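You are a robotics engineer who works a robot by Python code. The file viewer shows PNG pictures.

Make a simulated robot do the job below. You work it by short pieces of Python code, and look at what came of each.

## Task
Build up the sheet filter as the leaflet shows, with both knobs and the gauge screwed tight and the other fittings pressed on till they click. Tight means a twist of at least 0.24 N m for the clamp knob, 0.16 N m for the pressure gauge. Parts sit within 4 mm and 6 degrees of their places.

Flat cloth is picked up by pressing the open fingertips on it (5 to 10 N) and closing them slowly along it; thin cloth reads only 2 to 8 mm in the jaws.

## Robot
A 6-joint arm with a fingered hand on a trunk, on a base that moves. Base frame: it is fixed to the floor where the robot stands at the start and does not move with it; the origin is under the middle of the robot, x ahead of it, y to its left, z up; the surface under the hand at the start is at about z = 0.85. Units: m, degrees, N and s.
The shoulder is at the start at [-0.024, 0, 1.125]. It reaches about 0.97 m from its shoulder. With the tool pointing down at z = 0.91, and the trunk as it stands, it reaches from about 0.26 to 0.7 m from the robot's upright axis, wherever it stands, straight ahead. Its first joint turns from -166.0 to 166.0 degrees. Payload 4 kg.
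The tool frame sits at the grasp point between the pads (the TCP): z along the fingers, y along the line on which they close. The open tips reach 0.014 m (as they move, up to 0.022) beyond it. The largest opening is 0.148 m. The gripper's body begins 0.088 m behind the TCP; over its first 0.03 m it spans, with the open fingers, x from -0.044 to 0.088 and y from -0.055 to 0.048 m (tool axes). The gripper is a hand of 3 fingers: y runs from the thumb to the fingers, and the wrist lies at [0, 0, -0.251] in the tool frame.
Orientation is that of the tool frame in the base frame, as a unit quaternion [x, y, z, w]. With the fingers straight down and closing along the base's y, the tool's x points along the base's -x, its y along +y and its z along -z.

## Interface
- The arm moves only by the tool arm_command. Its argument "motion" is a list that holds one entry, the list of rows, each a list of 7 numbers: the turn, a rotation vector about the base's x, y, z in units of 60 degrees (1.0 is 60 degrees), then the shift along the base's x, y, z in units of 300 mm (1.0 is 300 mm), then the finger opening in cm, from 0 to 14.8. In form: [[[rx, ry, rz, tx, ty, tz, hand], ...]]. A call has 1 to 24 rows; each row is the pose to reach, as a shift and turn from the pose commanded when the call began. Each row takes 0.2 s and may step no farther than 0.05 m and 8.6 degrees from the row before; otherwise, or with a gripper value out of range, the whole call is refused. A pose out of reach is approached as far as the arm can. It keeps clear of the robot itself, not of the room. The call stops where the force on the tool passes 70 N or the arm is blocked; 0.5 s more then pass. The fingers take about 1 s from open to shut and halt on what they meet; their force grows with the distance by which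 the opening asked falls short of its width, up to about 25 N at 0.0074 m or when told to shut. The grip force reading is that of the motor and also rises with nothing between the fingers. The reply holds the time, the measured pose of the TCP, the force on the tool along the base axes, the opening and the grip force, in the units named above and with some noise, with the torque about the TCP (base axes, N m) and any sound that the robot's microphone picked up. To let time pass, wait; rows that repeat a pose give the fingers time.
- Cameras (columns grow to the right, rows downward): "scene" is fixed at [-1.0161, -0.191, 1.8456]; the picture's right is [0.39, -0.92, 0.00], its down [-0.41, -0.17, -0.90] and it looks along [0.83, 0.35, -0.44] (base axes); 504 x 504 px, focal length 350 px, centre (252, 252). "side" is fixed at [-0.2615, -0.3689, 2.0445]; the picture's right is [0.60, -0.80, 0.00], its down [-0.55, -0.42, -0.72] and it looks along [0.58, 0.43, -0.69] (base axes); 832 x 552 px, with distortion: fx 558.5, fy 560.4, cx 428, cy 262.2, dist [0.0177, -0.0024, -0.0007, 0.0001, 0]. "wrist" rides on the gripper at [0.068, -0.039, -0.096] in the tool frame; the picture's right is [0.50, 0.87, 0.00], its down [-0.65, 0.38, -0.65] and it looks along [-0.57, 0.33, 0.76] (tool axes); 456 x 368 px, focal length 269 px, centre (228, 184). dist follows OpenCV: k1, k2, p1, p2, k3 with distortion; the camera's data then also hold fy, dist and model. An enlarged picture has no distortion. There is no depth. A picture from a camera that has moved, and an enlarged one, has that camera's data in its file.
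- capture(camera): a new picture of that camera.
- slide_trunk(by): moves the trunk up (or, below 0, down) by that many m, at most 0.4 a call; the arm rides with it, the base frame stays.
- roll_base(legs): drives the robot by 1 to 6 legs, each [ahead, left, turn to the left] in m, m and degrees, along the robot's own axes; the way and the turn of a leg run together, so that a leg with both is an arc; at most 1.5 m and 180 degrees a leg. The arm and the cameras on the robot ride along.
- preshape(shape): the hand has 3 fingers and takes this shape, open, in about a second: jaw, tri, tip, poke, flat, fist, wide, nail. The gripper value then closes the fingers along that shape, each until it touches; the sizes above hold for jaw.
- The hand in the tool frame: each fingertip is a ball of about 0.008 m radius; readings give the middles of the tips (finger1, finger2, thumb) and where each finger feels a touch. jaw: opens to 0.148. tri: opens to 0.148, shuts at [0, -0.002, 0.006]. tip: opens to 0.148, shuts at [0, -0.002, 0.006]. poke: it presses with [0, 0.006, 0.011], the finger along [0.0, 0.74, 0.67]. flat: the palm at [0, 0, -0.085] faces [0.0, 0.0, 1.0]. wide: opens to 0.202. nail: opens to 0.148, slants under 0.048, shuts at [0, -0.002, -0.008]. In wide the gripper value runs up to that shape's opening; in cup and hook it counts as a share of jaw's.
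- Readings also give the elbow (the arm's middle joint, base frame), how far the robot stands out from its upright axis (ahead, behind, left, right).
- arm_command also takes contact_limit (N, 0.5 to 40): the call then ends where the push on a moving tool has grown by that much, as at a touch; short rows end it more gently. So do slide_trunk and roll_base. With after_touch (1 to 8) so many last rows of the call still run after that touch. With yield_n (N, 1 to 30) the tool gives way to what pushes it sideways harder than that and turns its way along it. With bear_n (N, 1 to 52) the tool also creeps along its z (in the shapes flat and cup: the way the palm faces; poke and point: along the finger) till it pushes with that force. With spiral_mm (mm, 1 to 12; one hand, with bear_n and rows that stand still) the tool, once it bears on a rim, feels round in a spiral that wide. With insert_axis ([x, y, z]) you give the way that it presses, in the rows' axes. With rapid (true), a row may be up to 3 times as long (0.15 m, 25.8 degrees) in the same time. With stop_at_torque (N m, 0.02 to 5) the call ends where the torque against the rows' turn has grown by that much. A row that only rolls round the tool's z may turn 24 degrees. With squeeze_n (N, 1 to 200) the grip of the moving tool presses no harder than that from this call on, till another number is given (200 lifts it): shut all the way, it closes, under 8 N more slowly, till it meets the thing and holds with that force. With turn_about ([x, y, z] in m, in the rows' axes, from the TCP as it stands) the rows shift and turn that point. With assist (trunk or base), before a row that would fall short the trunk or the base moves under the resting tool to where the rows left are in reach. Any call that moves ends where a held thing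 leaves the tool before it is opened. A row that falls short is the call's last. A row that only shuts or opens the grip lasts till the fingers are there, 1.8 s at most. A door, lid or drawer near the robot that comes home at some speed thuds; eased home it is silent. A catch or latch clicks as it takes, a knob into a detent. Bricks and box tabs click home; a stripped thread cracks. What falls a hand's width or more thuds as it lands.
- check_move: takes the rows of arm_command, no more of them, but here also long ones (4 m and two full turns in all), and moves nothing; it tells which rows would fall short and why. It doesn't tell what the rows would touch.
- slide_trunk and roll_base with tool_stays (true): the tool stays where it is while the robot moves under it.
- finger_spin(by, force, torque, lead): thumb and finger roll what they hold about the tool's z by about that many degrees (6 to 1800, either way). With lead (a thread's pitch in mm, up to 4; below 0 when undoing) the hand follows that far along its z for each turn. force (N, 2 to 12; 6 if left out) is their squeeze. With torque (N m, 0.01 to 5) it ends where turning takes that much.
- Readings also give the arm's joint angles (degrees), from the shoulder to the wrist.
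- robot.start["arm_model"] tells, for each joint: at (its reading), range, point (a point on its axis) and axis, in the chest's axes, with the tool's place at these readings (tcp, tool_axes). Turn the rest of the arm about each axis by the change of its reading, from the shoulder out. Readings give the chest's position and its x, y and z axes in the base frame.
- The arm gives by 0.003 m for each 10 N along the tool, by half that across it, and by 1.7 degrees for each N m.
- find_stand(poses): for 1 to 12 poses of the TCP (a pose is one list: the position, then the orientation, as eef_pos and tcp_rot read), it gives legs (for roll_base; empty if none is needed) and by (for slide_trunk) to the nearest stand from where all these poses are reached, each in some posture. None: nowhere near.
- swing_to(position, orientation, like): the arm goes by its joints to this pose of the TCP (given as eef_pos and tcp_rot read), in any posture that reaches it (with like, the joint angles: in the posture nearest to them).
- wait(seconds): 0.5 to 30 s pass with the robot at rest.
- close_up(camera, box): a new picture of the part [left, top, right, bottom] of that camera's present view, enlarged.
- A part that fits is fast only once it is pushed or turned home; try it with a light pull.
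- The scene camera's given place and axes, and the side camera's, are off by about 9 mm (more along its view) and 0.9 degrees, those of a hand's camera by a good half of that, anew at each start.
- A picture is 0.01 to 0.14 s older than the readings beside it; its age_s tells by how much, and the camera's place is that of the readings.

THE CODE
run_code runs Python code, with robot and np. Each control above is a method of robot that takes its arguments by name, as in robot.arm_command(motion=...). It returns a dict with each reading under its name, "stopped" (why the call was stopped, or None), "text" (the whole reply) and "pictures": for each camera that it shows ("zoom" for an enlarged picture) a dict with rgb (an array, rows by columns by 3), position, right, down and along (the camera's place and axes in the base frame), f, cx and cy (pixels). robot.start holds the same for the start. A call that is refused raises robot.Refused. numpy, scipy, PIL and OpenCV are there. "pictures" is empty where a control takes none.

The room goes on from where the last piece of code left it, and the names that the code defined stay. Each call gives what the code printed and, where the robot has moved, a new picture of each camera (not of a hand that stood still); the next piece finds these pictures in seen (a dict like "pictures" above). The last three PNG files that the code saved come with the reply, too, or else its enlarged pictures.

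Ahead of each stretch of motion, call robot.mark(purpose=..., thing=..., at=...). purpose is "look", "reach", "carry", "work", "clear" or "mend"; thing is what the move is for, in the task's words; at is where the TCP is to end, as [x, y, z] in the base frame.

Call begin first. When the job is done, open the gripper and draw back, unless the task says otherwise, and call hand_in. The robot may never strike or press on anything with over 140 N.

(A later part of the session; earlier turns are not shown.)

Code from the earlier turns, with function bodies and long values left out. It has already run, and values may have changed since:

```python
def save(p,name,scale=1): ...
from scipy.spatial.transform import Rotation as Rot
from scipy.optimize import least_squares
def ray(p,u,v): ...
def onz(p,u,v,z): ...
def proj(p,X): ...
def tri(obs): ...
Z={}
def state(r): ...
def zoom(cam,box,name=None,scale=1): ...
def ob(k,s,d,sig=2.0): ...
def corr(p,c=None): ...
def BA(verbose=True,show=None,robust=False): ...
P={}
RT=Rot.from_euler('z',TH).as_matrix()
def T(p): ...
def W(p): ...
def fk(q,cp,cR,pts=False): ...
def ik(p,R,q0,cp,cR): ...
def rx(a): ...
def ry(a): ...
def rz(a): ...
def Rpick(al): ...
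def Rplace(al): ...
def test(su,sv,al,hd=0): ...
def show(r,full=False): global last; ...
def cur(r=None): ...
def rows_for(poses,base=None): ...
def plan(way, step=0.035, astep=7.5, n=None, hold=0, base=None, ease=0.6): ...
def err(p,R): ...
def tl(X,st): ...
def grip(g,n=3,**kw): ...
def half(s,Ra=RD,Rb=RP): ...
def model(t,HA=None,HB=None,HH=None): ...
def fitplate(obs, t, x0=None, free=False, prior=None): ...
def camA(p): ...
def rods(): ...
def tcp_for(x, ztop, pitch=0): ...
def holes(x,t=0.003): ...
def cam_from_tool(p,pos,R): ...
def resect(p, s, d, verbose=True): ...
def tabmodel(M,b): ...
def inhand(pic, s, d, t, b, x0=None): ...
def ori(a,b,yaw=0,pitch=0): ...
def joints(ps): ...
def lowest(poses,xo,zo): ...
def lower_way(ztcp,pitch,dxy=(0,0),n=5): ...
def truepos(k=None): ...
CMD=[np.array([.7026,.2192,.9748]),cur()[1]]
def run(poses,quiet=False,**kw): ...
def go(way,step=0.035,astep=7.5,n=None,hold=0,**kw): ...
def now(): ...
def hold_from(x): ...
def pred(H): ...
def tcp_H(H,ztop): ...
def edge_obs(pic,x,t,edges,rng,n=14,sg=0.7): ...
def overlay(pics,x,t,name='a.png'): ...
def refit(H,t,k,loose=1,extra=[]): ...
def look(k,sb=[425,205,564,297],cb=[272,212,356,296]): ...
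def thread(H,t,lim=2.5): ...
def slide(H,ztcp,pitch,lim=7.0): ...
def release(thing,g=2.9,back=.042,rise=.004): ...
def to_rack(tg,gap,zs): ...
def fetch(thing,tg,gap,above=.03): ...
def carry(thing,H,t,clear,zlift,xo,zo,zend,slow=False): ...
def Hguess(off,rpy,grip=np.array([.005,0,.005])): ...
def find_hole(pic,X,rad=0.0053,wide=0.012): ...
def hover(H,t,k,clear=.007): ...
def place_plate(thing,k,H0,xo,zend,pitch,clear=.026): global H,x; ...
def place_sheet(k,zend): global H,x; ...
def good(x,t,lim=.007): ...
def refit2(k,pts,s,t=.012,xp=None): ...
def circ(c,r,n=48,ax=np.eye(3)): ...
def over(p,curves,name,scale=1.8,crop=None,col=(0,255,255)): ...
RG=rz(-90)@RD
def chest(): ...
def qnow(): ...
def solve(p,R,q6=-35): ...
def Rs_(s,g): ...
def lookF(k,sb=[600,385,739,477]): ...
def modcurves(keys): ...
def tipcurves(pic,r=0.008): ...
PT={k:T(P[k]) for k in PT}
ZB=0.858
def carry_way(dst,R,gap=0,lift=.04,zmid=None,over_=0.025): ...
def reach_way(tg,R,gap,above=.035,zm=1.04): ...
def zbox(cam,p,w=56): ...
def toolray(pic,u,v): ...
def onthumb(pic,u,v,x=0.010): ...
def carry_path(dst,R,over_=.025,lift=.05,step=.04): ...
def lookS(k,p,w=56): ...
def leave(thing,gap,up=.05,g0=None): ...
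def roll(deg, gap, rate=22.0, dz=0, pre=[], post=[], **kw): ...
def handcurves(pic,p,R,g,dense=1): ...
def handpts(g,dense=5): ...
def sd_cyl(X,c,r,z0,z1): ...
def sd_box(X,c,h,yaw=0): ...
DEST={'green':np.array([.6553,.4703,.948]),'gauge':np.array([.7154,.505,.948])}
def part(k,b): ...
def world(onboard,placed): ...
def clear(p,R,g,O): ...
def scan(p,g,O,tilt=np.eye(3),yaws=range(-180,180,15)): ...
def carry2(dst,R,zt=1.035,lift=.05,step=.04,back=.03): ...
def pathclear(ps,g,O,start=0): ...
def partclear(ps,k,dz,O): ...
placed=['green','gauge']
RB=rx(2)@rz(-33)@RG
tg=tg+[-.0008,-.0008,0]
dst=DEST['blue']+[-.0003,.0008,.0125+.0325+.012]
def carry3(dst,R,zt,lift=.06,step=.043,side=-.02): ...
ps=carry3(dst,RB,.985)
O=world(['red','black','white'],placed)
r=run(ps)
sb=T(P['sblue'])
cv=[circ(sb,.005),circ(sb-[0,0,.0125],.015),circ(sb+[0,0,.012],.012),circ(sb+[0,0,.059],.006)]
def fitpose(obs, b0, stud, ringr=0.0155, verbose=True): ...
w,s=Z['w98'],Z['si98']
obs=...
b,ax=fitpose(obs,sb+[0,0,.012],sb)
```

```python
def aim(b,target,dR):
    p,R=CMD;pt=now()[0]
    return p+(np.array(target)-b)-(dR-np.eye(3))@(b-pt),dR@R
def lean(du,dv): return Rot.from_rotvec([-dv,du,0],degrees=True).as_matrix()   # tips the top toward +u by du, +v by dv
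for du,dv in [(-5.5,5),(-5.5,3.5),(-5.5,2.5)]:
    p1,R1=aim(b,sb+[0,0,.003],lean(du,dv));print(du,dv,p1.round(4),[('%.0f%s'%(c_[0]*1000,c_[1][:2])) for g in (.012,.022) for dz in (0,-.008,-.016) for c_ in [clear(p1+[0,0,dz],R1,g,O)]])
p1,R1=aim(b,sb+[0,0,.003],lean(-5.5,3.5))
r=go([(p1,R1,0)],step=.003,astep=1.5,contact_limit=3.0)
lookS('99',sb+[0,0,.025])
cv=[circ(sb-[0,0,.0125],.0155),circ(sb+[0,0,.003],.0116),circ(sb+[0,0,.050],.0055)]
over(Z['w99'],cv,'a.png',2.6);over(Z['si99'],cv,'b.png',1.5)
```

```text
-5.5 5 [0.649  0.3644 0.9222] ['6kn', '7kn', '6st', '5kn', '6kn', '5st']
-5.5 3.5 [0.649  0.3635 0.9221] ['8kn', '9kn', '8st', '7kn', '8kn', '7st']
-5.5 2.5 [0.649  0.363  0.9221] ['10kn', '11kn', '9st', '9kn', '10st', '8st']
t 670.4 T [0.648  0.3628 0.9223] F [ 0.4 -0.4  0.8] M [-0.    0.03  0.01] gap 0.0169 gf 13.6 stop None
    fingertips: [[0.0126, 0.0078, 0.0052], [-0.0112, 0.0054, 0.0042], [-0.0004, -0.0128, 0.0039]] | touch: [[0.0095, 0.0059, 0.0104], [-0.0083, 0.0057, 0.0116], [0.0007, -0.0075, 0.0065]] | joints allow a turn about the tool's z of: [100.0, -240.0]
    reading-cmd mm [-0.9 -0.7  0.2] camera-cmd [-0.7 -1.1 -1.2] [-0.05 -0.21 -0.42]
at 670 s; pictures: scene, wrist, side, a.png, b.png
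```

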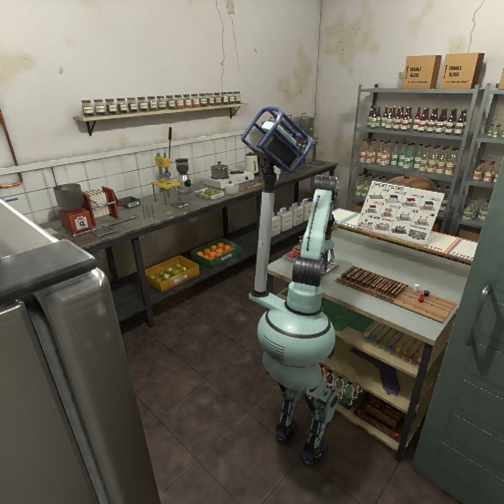

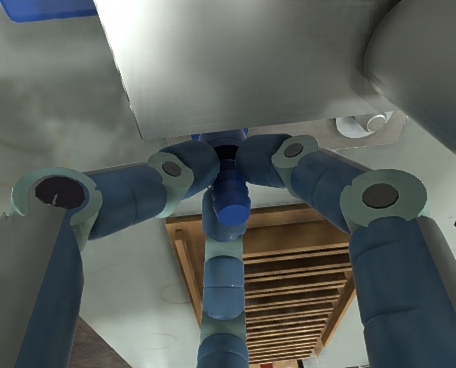

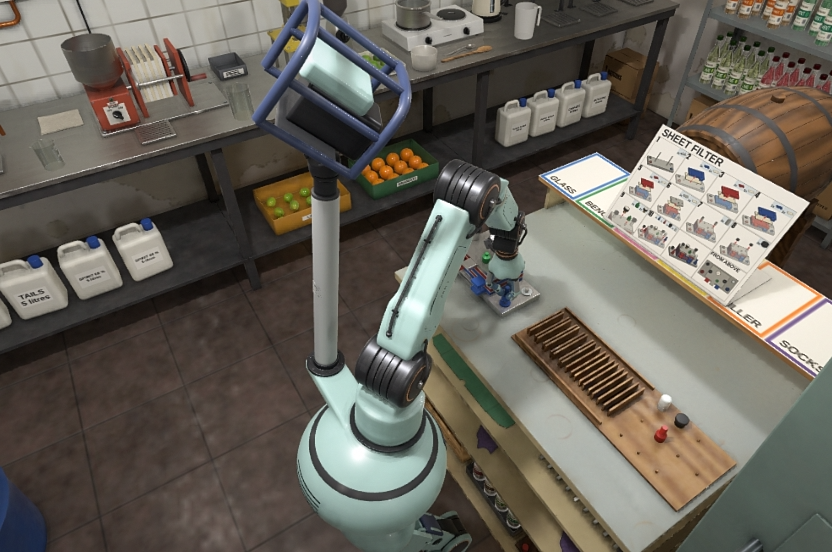

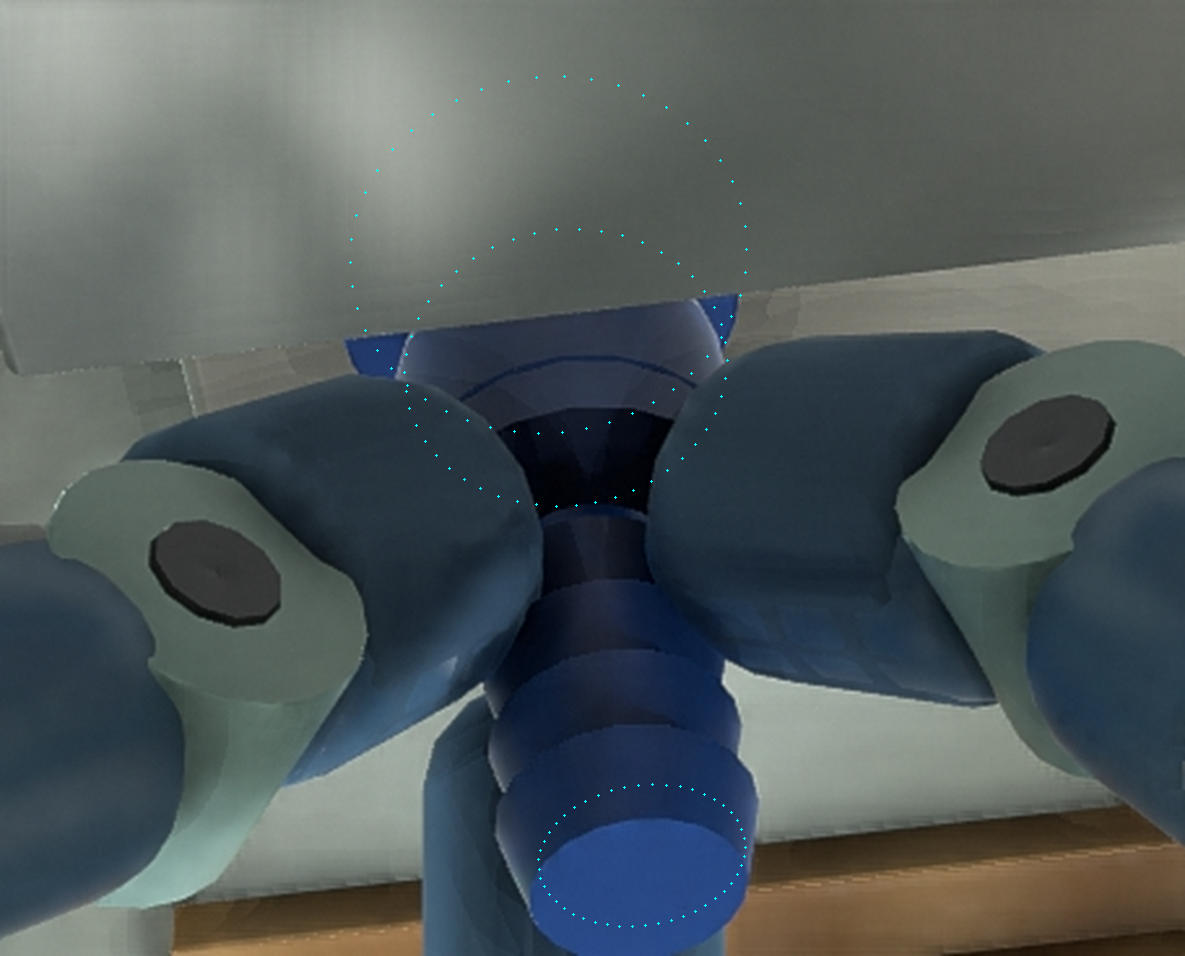

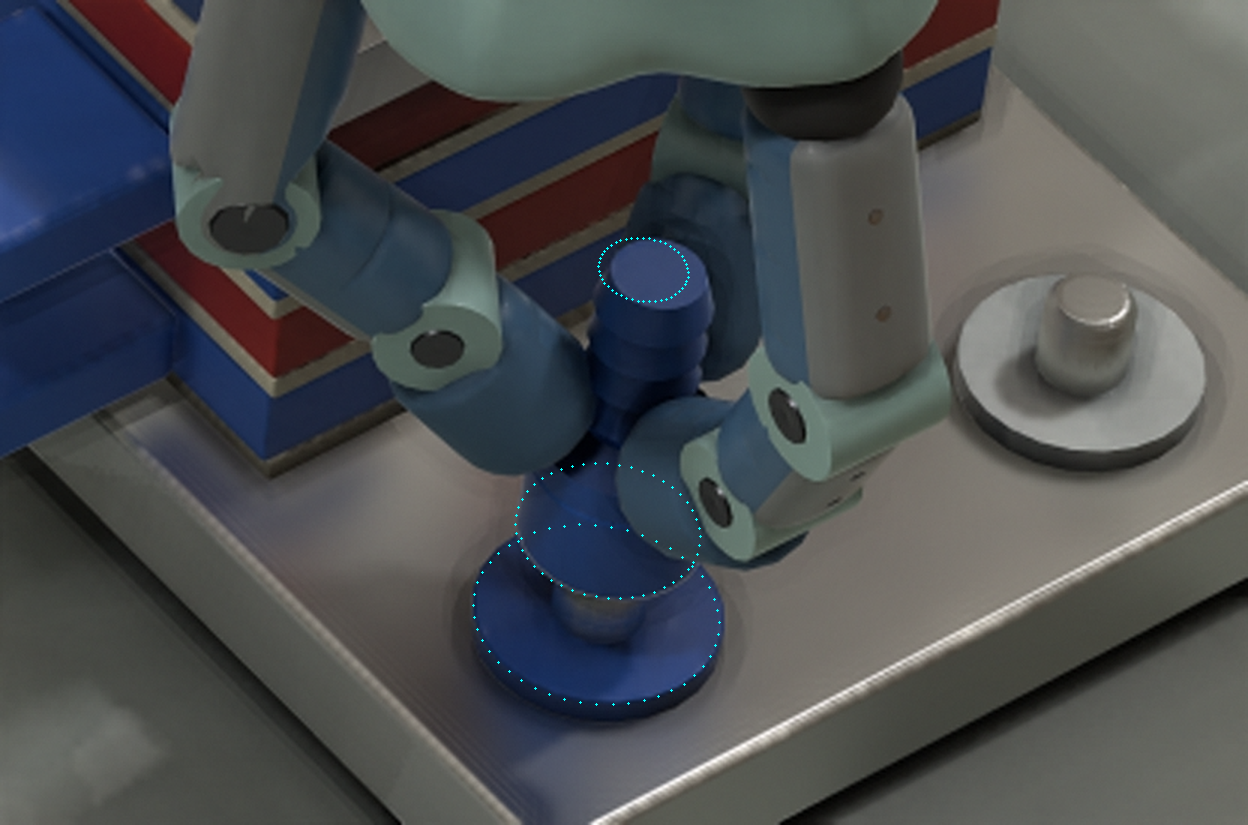

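```python
c0=CMD[0].copy();R1=CMD[1]
r=run([(c0+[0,0,-.002*i],R1,0) for i in range(1,9)],contact_limit=4.0)
lookS('100',sb+[0,0,.025])
cv=[circ(sb-[0,0,.0125],.0155),circ(sb-[0,0,.0125],.0116),circ(sb+[0,0,.0345],.0055)]
over(Z['si100'],cv,'b.png',1.5);save(Z['w100'],'a.png',2);print(CMD[0]-c0)
```

```text
t 672.8 T [0.6488 0.364  0.9081] F [-1.   0.4 -0.3] M [-0.05  0.02 -0.01] gap 0.0175 gf 14.0 stop stopped in row 8: the force on the tool changed by as much as was asked; the commanded pose now lies on the row's line, as far along as the tool got
    fingertips: [[0.0133, 0.0061, 0.0049], [-0.0112, 0.0054, 0.0042], [0.0001, -0.0117, 0.0024]] | touch: [[0.0091, 0.0058, 0.0093], [-0.0078, 0.0055, 0.0109], [0.0012, -0.0068, 0.0049]] | joints allow a turn about the tool's z of: [100.0, -240.0] | heard: snap
    reading-cmd mm [-0.1  0.5  0. ] camera-cmd [-0.5 -0.7 -0. ] [-0.13 -0.12 -0.43]
[ 0.     0.    -0.014]
at 673 s; pictures: scene, wrist, side, b.png, a.png
```

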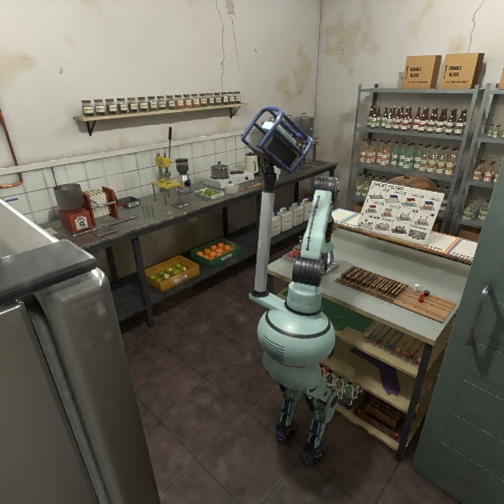

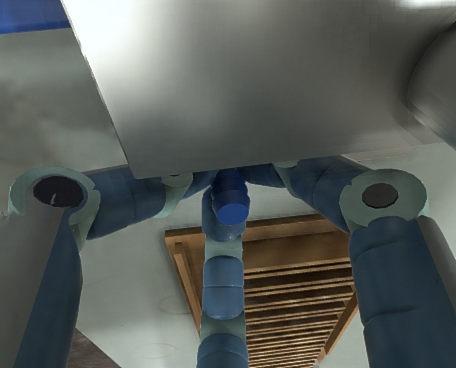

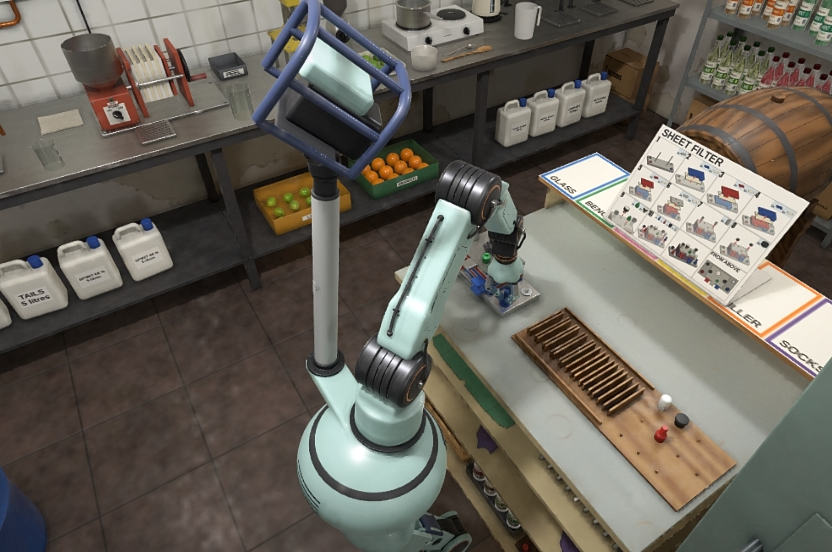

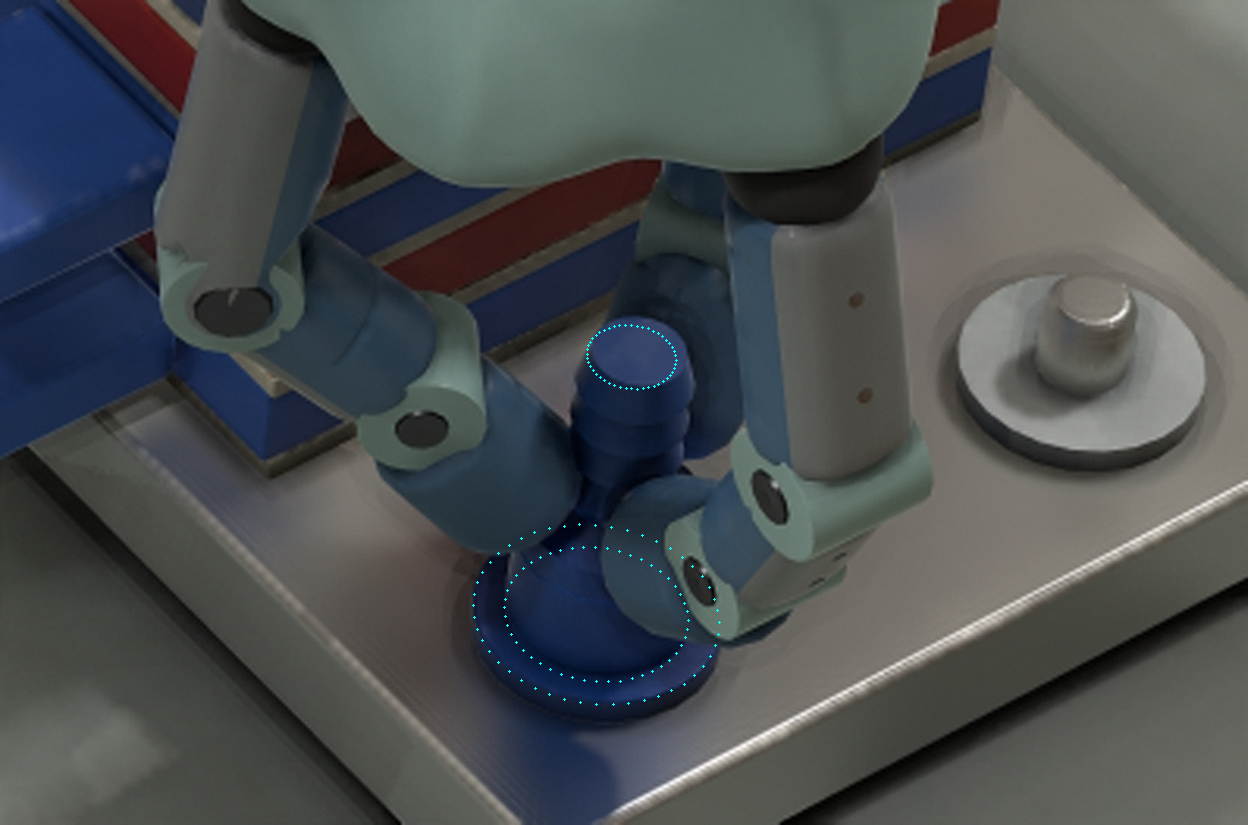

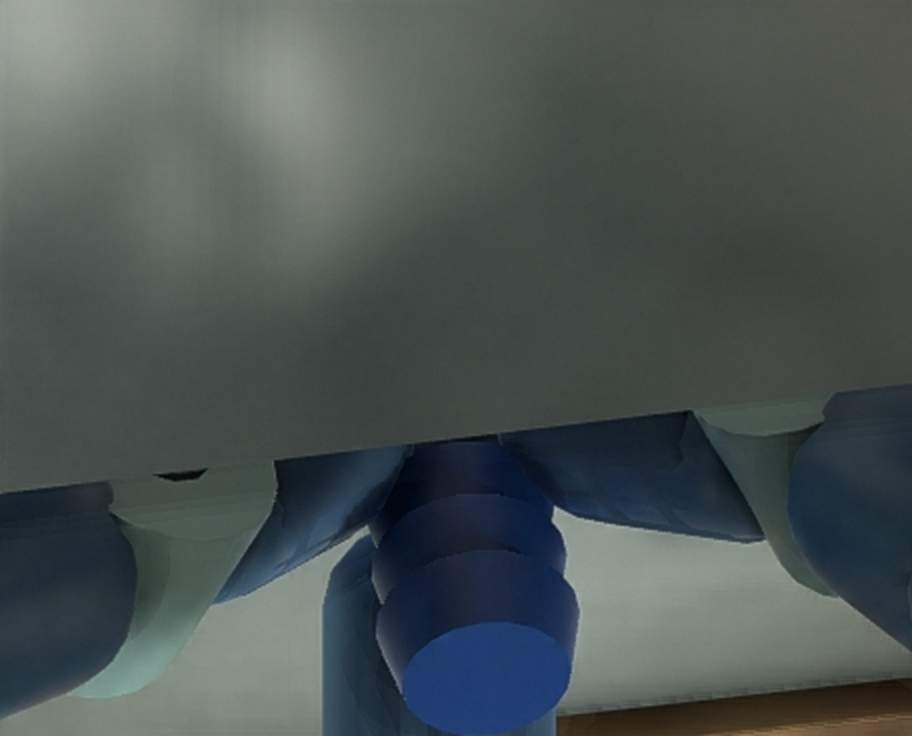

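```python
robot.mark(purpose='work',thing='blue barb',at=W(CMD[0]).tolist())
c0=CMD[0].copy()
r=run([(c0+[0,0,z],R1,0) for z in (-.002,-.004,-.004)])
r=run([(c0+[0,0,z],R1,0) for z in (-.001,.001,.002,.002)])
lookS('101',sb+[0,0,.025]);over(Z['si101'],cv,'b.png',1.5)
```

```text
t 673.5 T [0.6489 0.3638 0.9079] F [-3.   1.6 10.2] M [-0.08  0.   -0.01] gap 0.0177 gf 13.9 stop None
    fingertips: [[0.0133, 0.0061, 0.0049], [-0.0112, 0.0054, 0.0042], [0.0001, -0.0117, 0.0024]] | touch: [[0.0084, 0.0052, 0.0101], [-0.0086, 0.0057, 0.0118], [0.0013, -0.0078, 0.0068]] | joints allow a turn about the tool's z of: [100.0, -240.0]
    reading-cmd mm [-0.   0.3  3.8] camera-cmd [-0.8 -0.   2.7] [-0.08 -0.37 -0.28]
t 674.4 T [0.6489 0.3639 0.9082] F [-1.   2.4 -5.1] M [-0.    0.01 -0.01] gap 0.0174 gf 14.1 stop None
    fingertips: [[0.0133, 0.0061, 0.0049], [-0.0112, 0.0054, 0.0042], [-0.0009, -0.0115, 0.0036]] | touch: [[0.0089, 0.0049, 0.0103], [-0.0078, 0.0061, 0.0112], [0.0015, -0.0064, 0.0049]] | joints allow a turn about the tool's z of: [100.0, -240.0]
    reading-cmd mm [-0.1  0.4 -1.9] camera-cmd [-1.9 -0.3 -3.3] [-0.05 -0.05 -0.28]
at 674 s; pictures: scene, wrist, side, b.png
```

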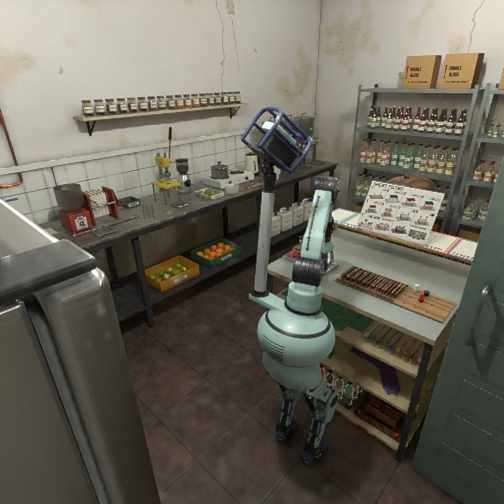

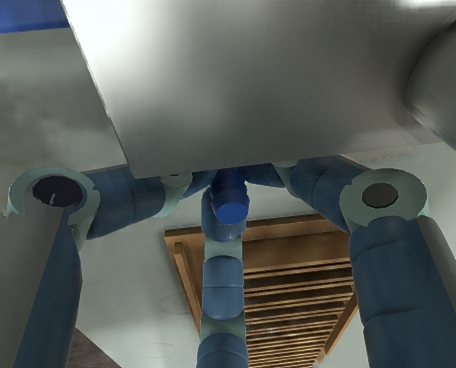

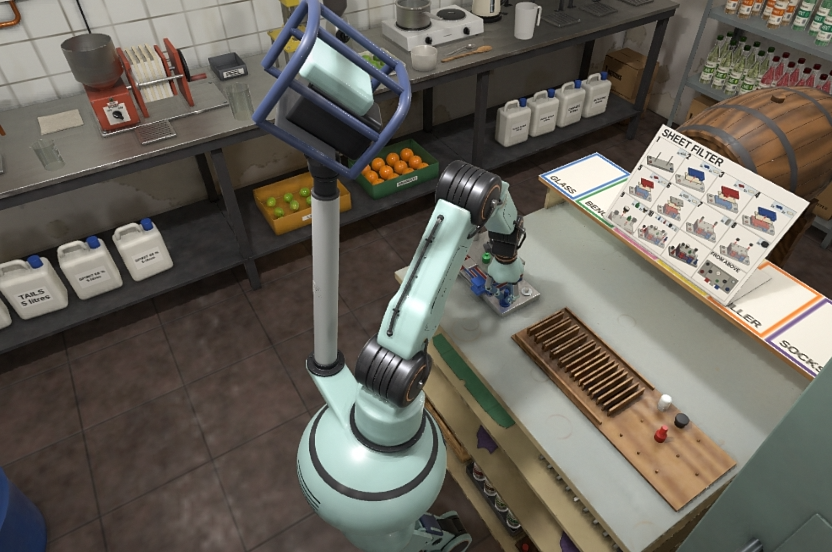

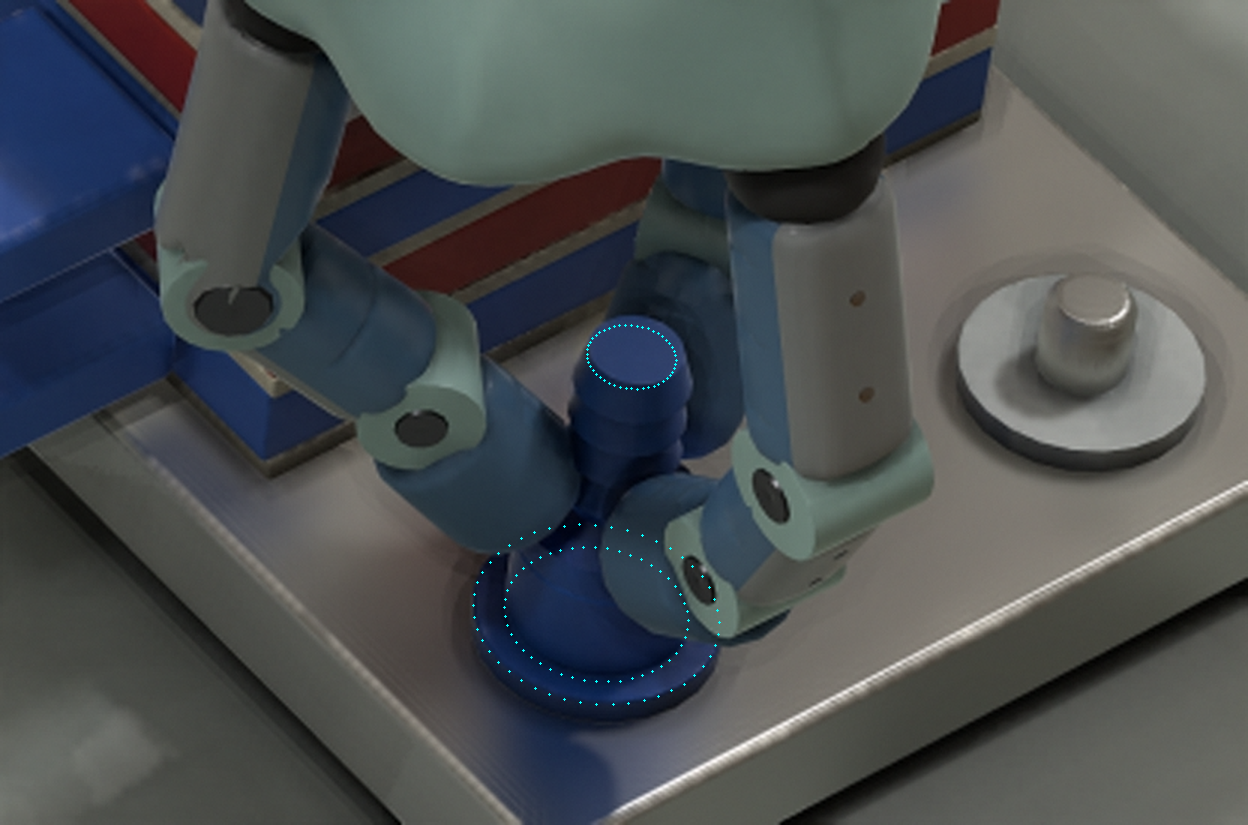

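```python
placed=['green','gauge','blue']
RR=rz(5)@RG
tg=np.r_[PT['red'][:2],ZB+.036]
p0=CMD[0].copy();R0=CMD[1]
robot.mark(purpose='clear',thing='blue barb',at=W(p0+[0,0,.042]).tolist())
ps=[(p0+[0,0,-.002],R0,2.4),(p0+[0,0,.002],R0,2.4),(p0+[0,0,.014],R0,2.4),(p0+[0,-.001,.030],R0,2.4),(p0+[0,-.003,.042],R0,2.4)]
pathclear(ps,.024,world(['red','black','white'],placed))
r=run(ps,quiet=True)
robot.mark(purpose='reach',thing='red barb',at=W(tg).tolist())
way=[([p0[0]+.003,p0[1]-.05,.972],half(.1,R0,RR),2.6),([.675,.11,.99],half(.6,R0,RR),2.8),([tg[0]-.003,tg[1]+.03,tg[2]+.068],half(.98,R0,RR),2.8),(tg+[0,0,.034],RR,2.8)]
ps=plan(way,step=.044,base=tuple(CMD));print(len(ps));joints(ps);pathclear(ps,None,world(['red','black','white'],placed))
r=run(ps,quiet=True)
lookF('102',[600,385,739,477]);Z['si102f']=zoom('side',[425,225,564,317])
over(Z['w102'],modcurves(['red','black','white'])+tipcurves(Z['w102']),'a.png',2.6);save(Z['si102'],'b.png',1.3);save(Z['si102f'],'c.png',1.3)
```

```text
3bl 3bl 3bl 3bl 7kn
t 675.9 T [0.6505 0.3595 0.9519] F [0.6 0.  0.4] M [-0.    0.03  0.  ] gap 0.0242 gf 0.1 stop None
    reading-cmd mm [ 1.5 -1.  -0.2] camera-cmd [ 0.7 -1.5 -2. ] [ 0.1  -0.23 -0.27]
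14
max joint step [ 6.  4.  5.  2.  2. 11.] min|J5| 39.0 end [ 33.  41.  78.   5.  54. -40.] 0.0
12kn 30bl 61bl 78ra 83ra 86ra 88ra 87ra 84ra 79ra 72re 48re 24re 14re
t 679.2 T [ 0.7035 -0.1506  0.9267] F [ 0.5 -0.1  0. ] M [-0.01 -0.    0.  ] gap 0.0284 gf 0.0 stop None
    reading-cmd mm [ 2.5 -0.2 -1.3] camera-cmd [ 1.3 -0.5 -0.9] [-0.    0.   -0.26]
at 679 s; pictures: scene, wrist, side, a.png, b.png, c.png
```

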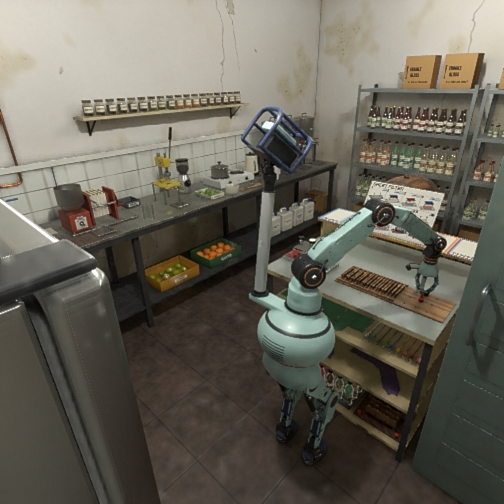

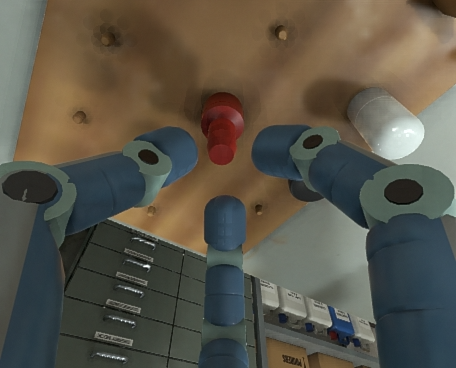

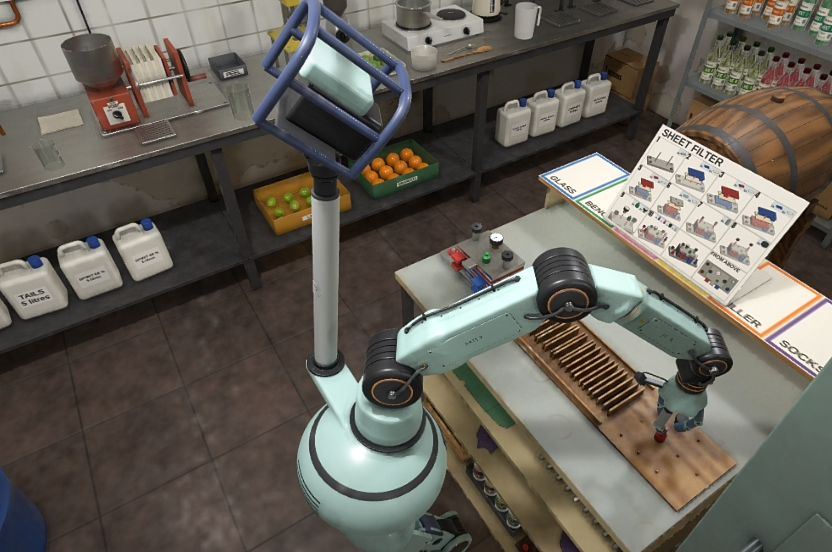

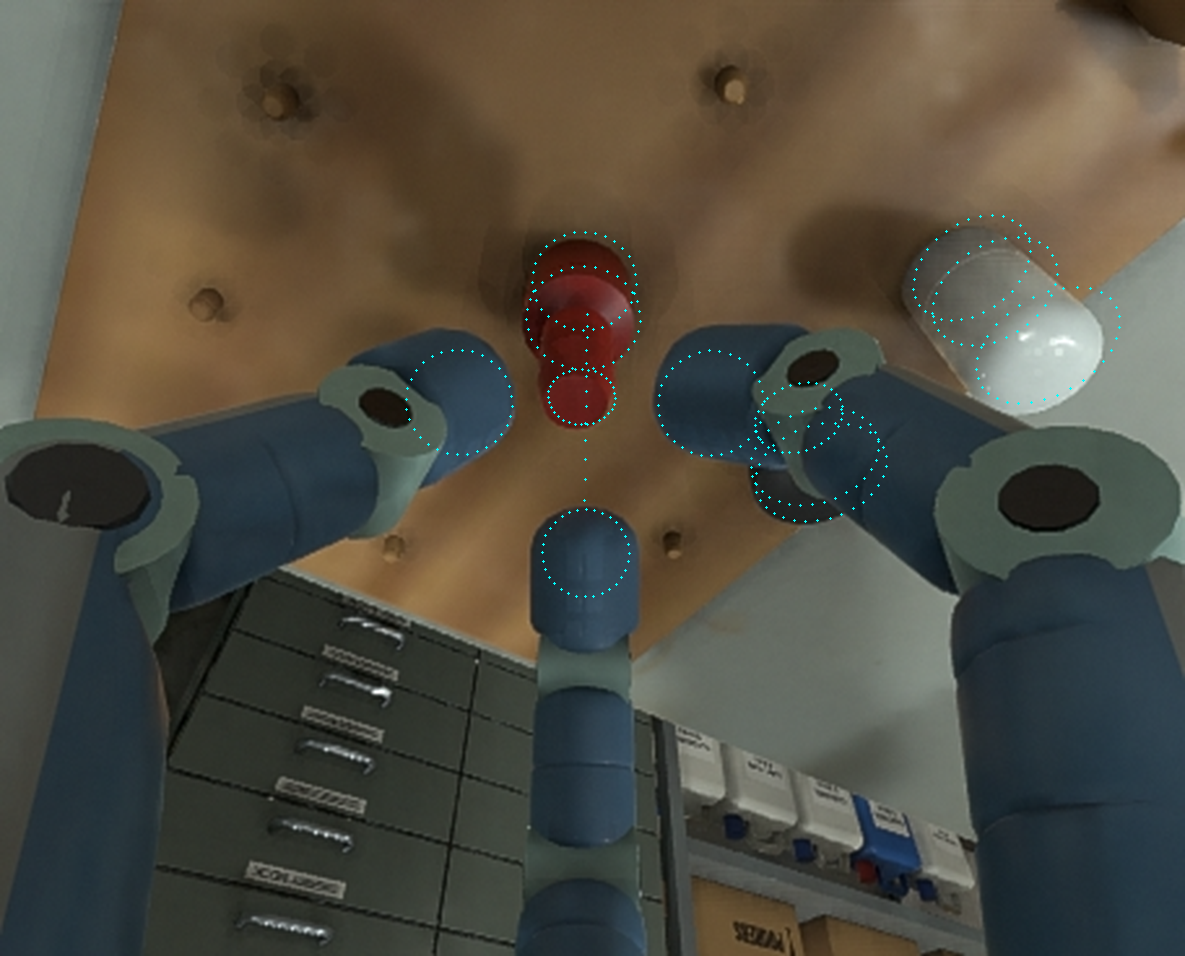

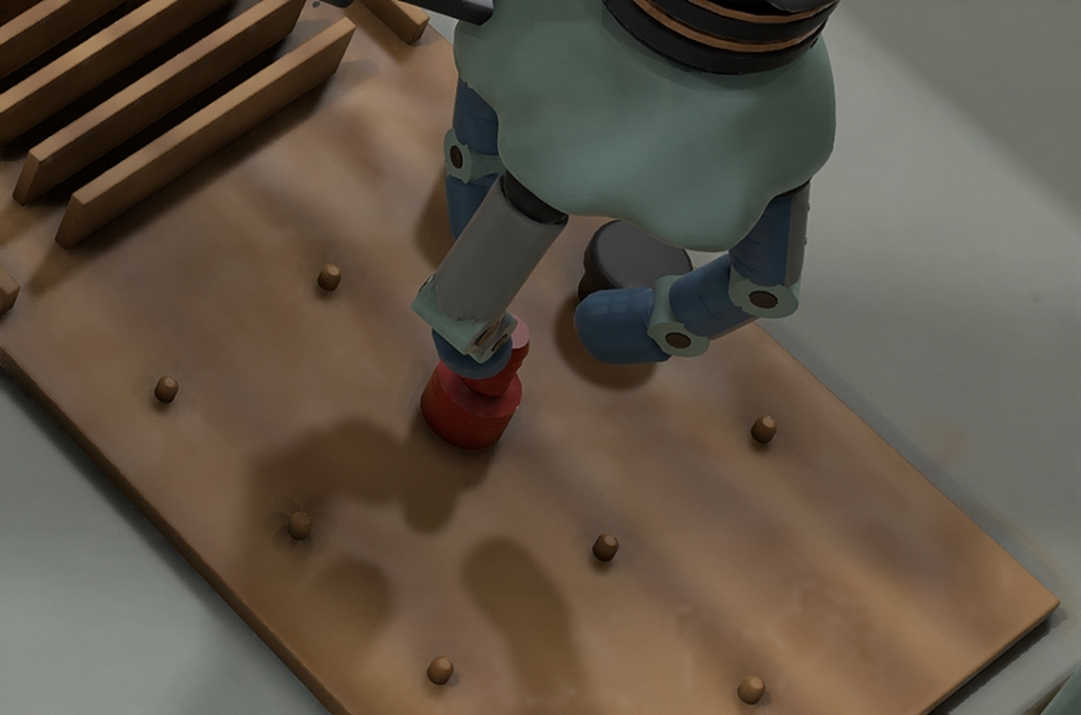

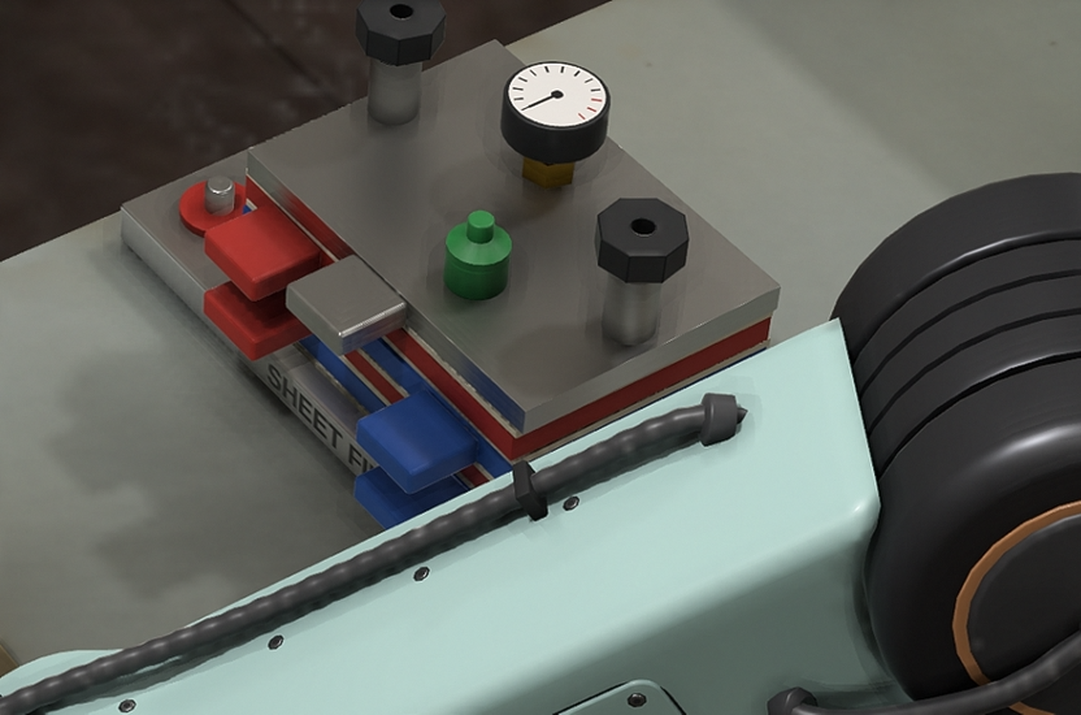

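```python
r=go([(tg+[-.0004,-.0004,0],RR,2.4)],step=.007,contact_limit=3.0,quiet=True)
assert not r['stopped']
lookF('103',[600,385,739,477]);Z['w103z']=zoom('wrist',[165,85,289,225])
over(Z['w103z'],modcurves(['red'])+tipcurves(Z['w103z']),'a.png',2.2);over(Z['si103'],modcurves(['red'])+tipcurves(Z['si103']),'b.png',3,crop=[230,170,530,390])
```

```text
t 681.0 T [ 0.7007 -0.1511  0.8934] F [-0.1 -0.3 -0.5] M [-0.02 -0.03  0.01] gap 0.0248 gf 0.1 stop None
    reading-cmd mm [ 0.1 -0.4 -0.6] camera-cmd [ 0.3 -0.5 -1. ] [-0.06 -0.1  -0.51]
at 681 s; pictures: scene, wrist, side, a.png, b.png
```

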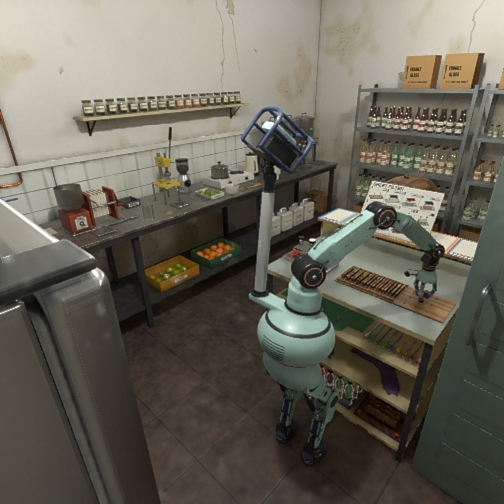

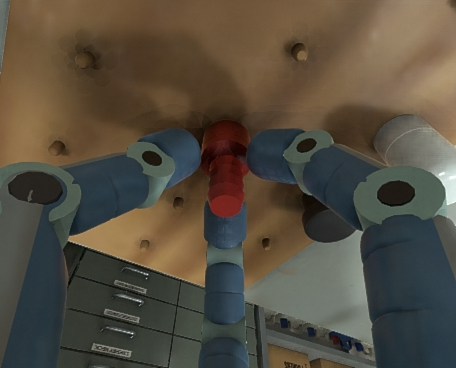

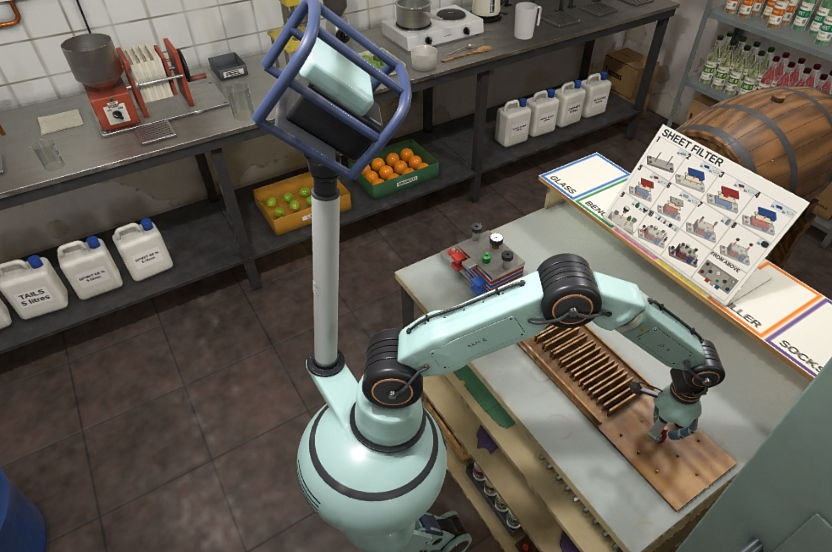

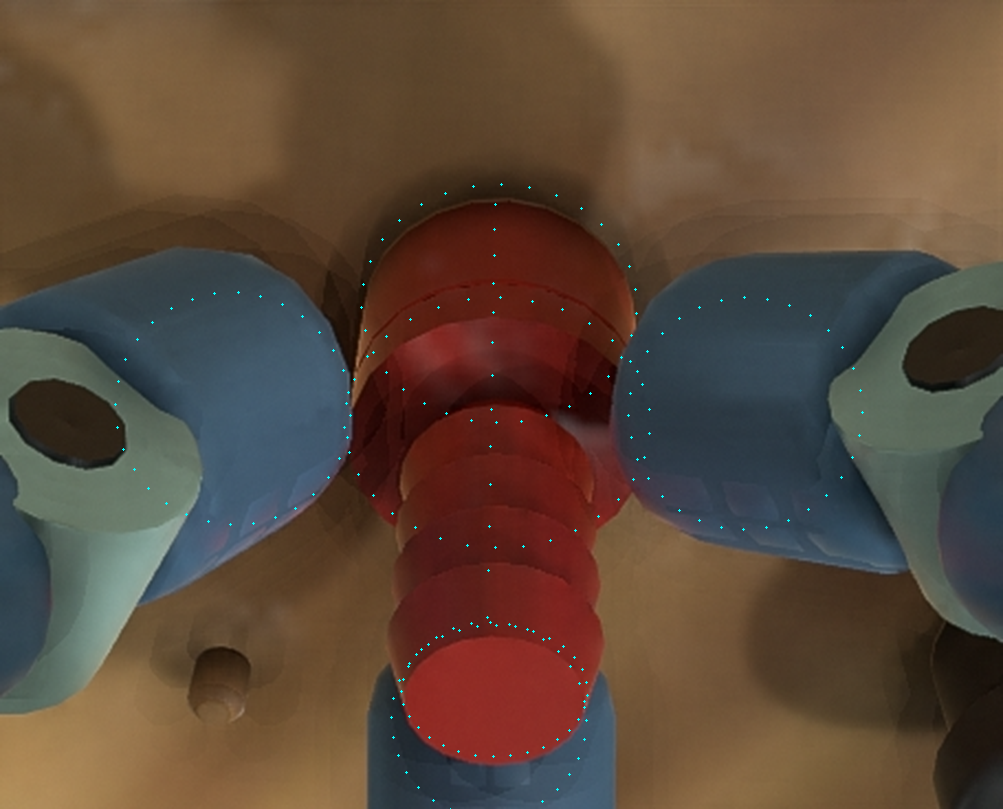

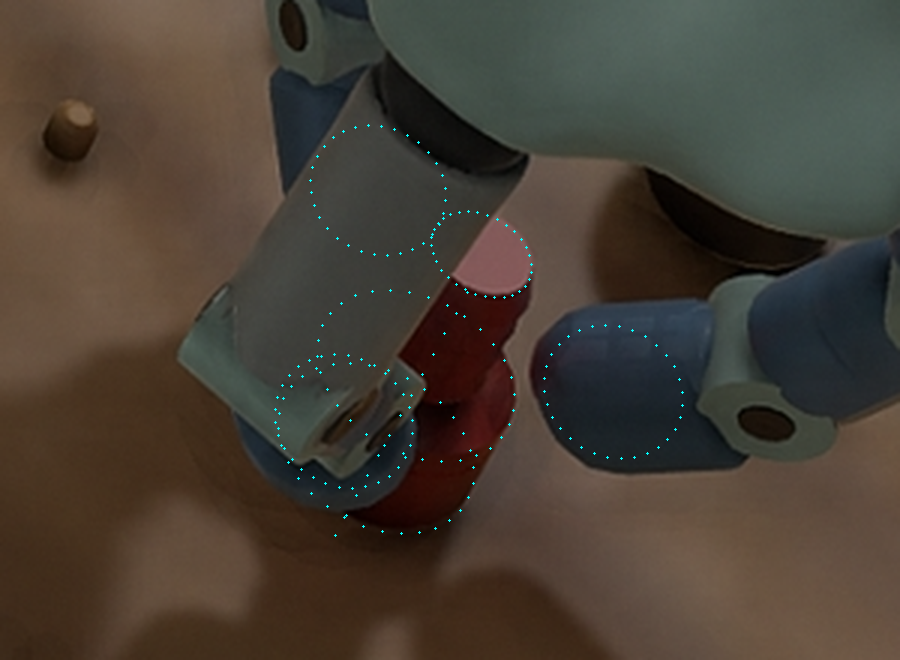

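```python
c=CMD[0]+[.0005,.0003,0]
r=run([(c,RR,g) for g in (1.9,1.4,0.8,0,0,0)],squeeze_n=14)
assert .008<r['finger_gap']<.022
Z['w104z']=zoom('wrist',[165,85,289,225]);over(Z['w104z'],modcurves(['red'])+tipcurves(Z['w104z'])[3:],'c.png',2.2)
RRP=rz(35)@RG
sr=T(P['sred'])
dst=np.r_[sr[:2],sr[2]+.036+.014]+[0,.001,0]
def carry4(dst,R,zt,lift=.06,step=.044,um=.64):
    p,R0=CMD;dst=np.array(dst)
    first=[(p+[0,0,.004],R0,0),(p+[0,0,.014],R0,0)]
    way=[(p+[0,0.002,lift],R0,0),([.5*(p[0]+um),.2,zt-.012],half(.5,R0,R),0),([um,.46,zt],half(.85,R0,R),0),([dst[0]-.002,dst[1]-.012,zt-.012],R,0),([dst[0]-.001,dst[1]+.004,dst[2]+.04],R,0),(dst,R,0)]
    return first+plan(way,step=step,base=first[-1][:2])
ps=carry4(dst,RRP,1.045,um=.635);print(len(ps));joints(ps);O=world(['black','white'],placed);pathclear(ps,.012,O);partclear(ps,'red',.036,O)
```

```text
t 682.8 T [ 0.7016 -0.1514  0.8928] F [0.  0.4 0.1] M [ 0.01  0.   -0.06] gap 0.0194 gf 14.1 stop None
    mean force: [0.12, 0.12, 0.06] | fingertips: [[0.009, 0.0069, 0.0034], [-0.0107, 0.0061, 0.0033], [0.0001, -0.014, 0.0038]] | touch: [[0.0046, 0.0032, 0.0041], [-0.0063, 0.0036, 0.0039], [0.0, -0.0078, 0.0035]] | joints allow a turn about the tool's z of: [210.0, -130.0]
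    reading-cmd mm [ 0.5 -1.  -1.2] camera-cmd [-0.4 -1.1 -0.7] [-0.06 -0.1  -0.51]
27
max joint step [6. 5. 8. 1. 4. 5.] min|J5| 51.0 end [-45.  47.  67.  -6.  61.  13.] 0.0
37bl 39bl 44bl 57bl 74wh 82wh 91wh 98ra 107ra 114ra 120ra 125ra 129ra 132ra 108kn 80kn 59kn 46kn 39kn 40kn 52gr 37kn 31kn 31kn 22kn 12kn 10kn
part 42bl 42bl 42bl 45bl 60bl 68wh 73wh 77ra 86ra 93ra 99ra 104ra 108ra 111ra 110bl 90kn 58kn 34kn 27kn 29kn 31gr 23kn 19kn 25kn 36st 35st 33st
at 683 s; pictures: scene, wrist, side, c.png
```

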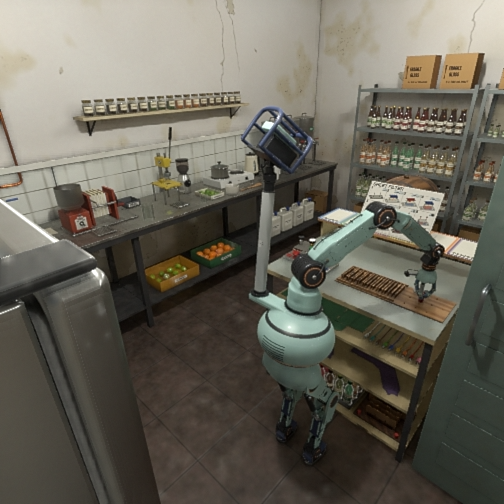

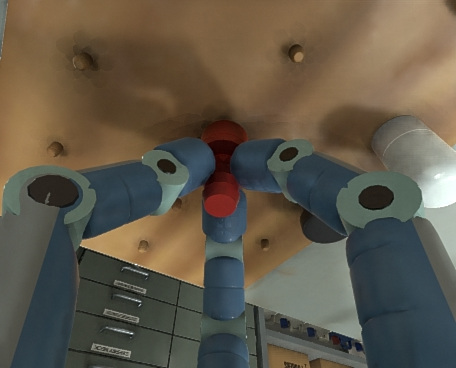

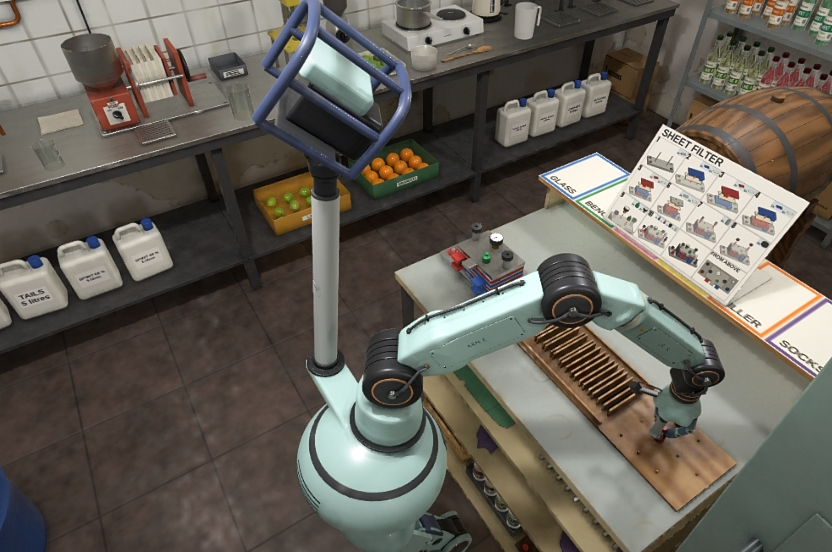

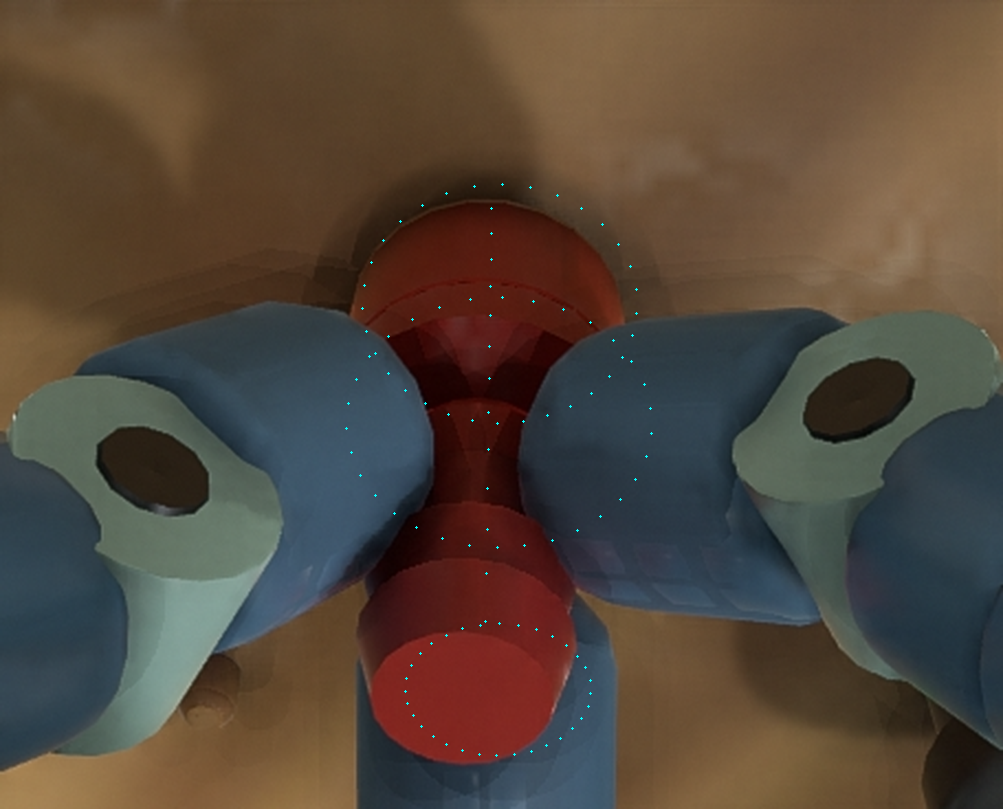

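```python
robot.mark(purpose='carry',thing='red barb',at=W(DEST['red']+[0,0,.036]).tolist())
r=run(ps,quiet=True)
lookS('105',sr+[0,0,.025])
cv=[circ(sr,.0058),circ(sr-[0,0,.012],.0155),circ(sr+[0,0,.014],.0116),circ(sr+[0,0,.061],.0055)]
over(Z['w105'],cv,'a.png',2.6);over(Z['si105'],cv,'b.png',1.5)
Z['sc105']=zoom('scene',zbox('scene',sr+[0,0,.02],30));over(Z['sc105'],cv,'c.png',2)
```

```text
t 686.2 T [0.6633 0.2313 1.0351] F [-0.5 -0.4 -0.7] M [ 0.01  0.01 -0.01] gap 0.0193 gf 13.8 stop None
t 689.1 T [0.6456 0.6165 0.9351] F [-0.4 -0.5  0.4] M [-0.02 -0.02  0.  ] gap 0.0188 gf 14.0 stop None
    reading-cmd mm [ 0.1 -3.4 -1.4] camera-cmd [ 0.4 -3.  -2.1] [ 0.22 -0.07 -0.19]
at 689 s; pictures: scene, wrist, side, a.png, b.png, c.png
```

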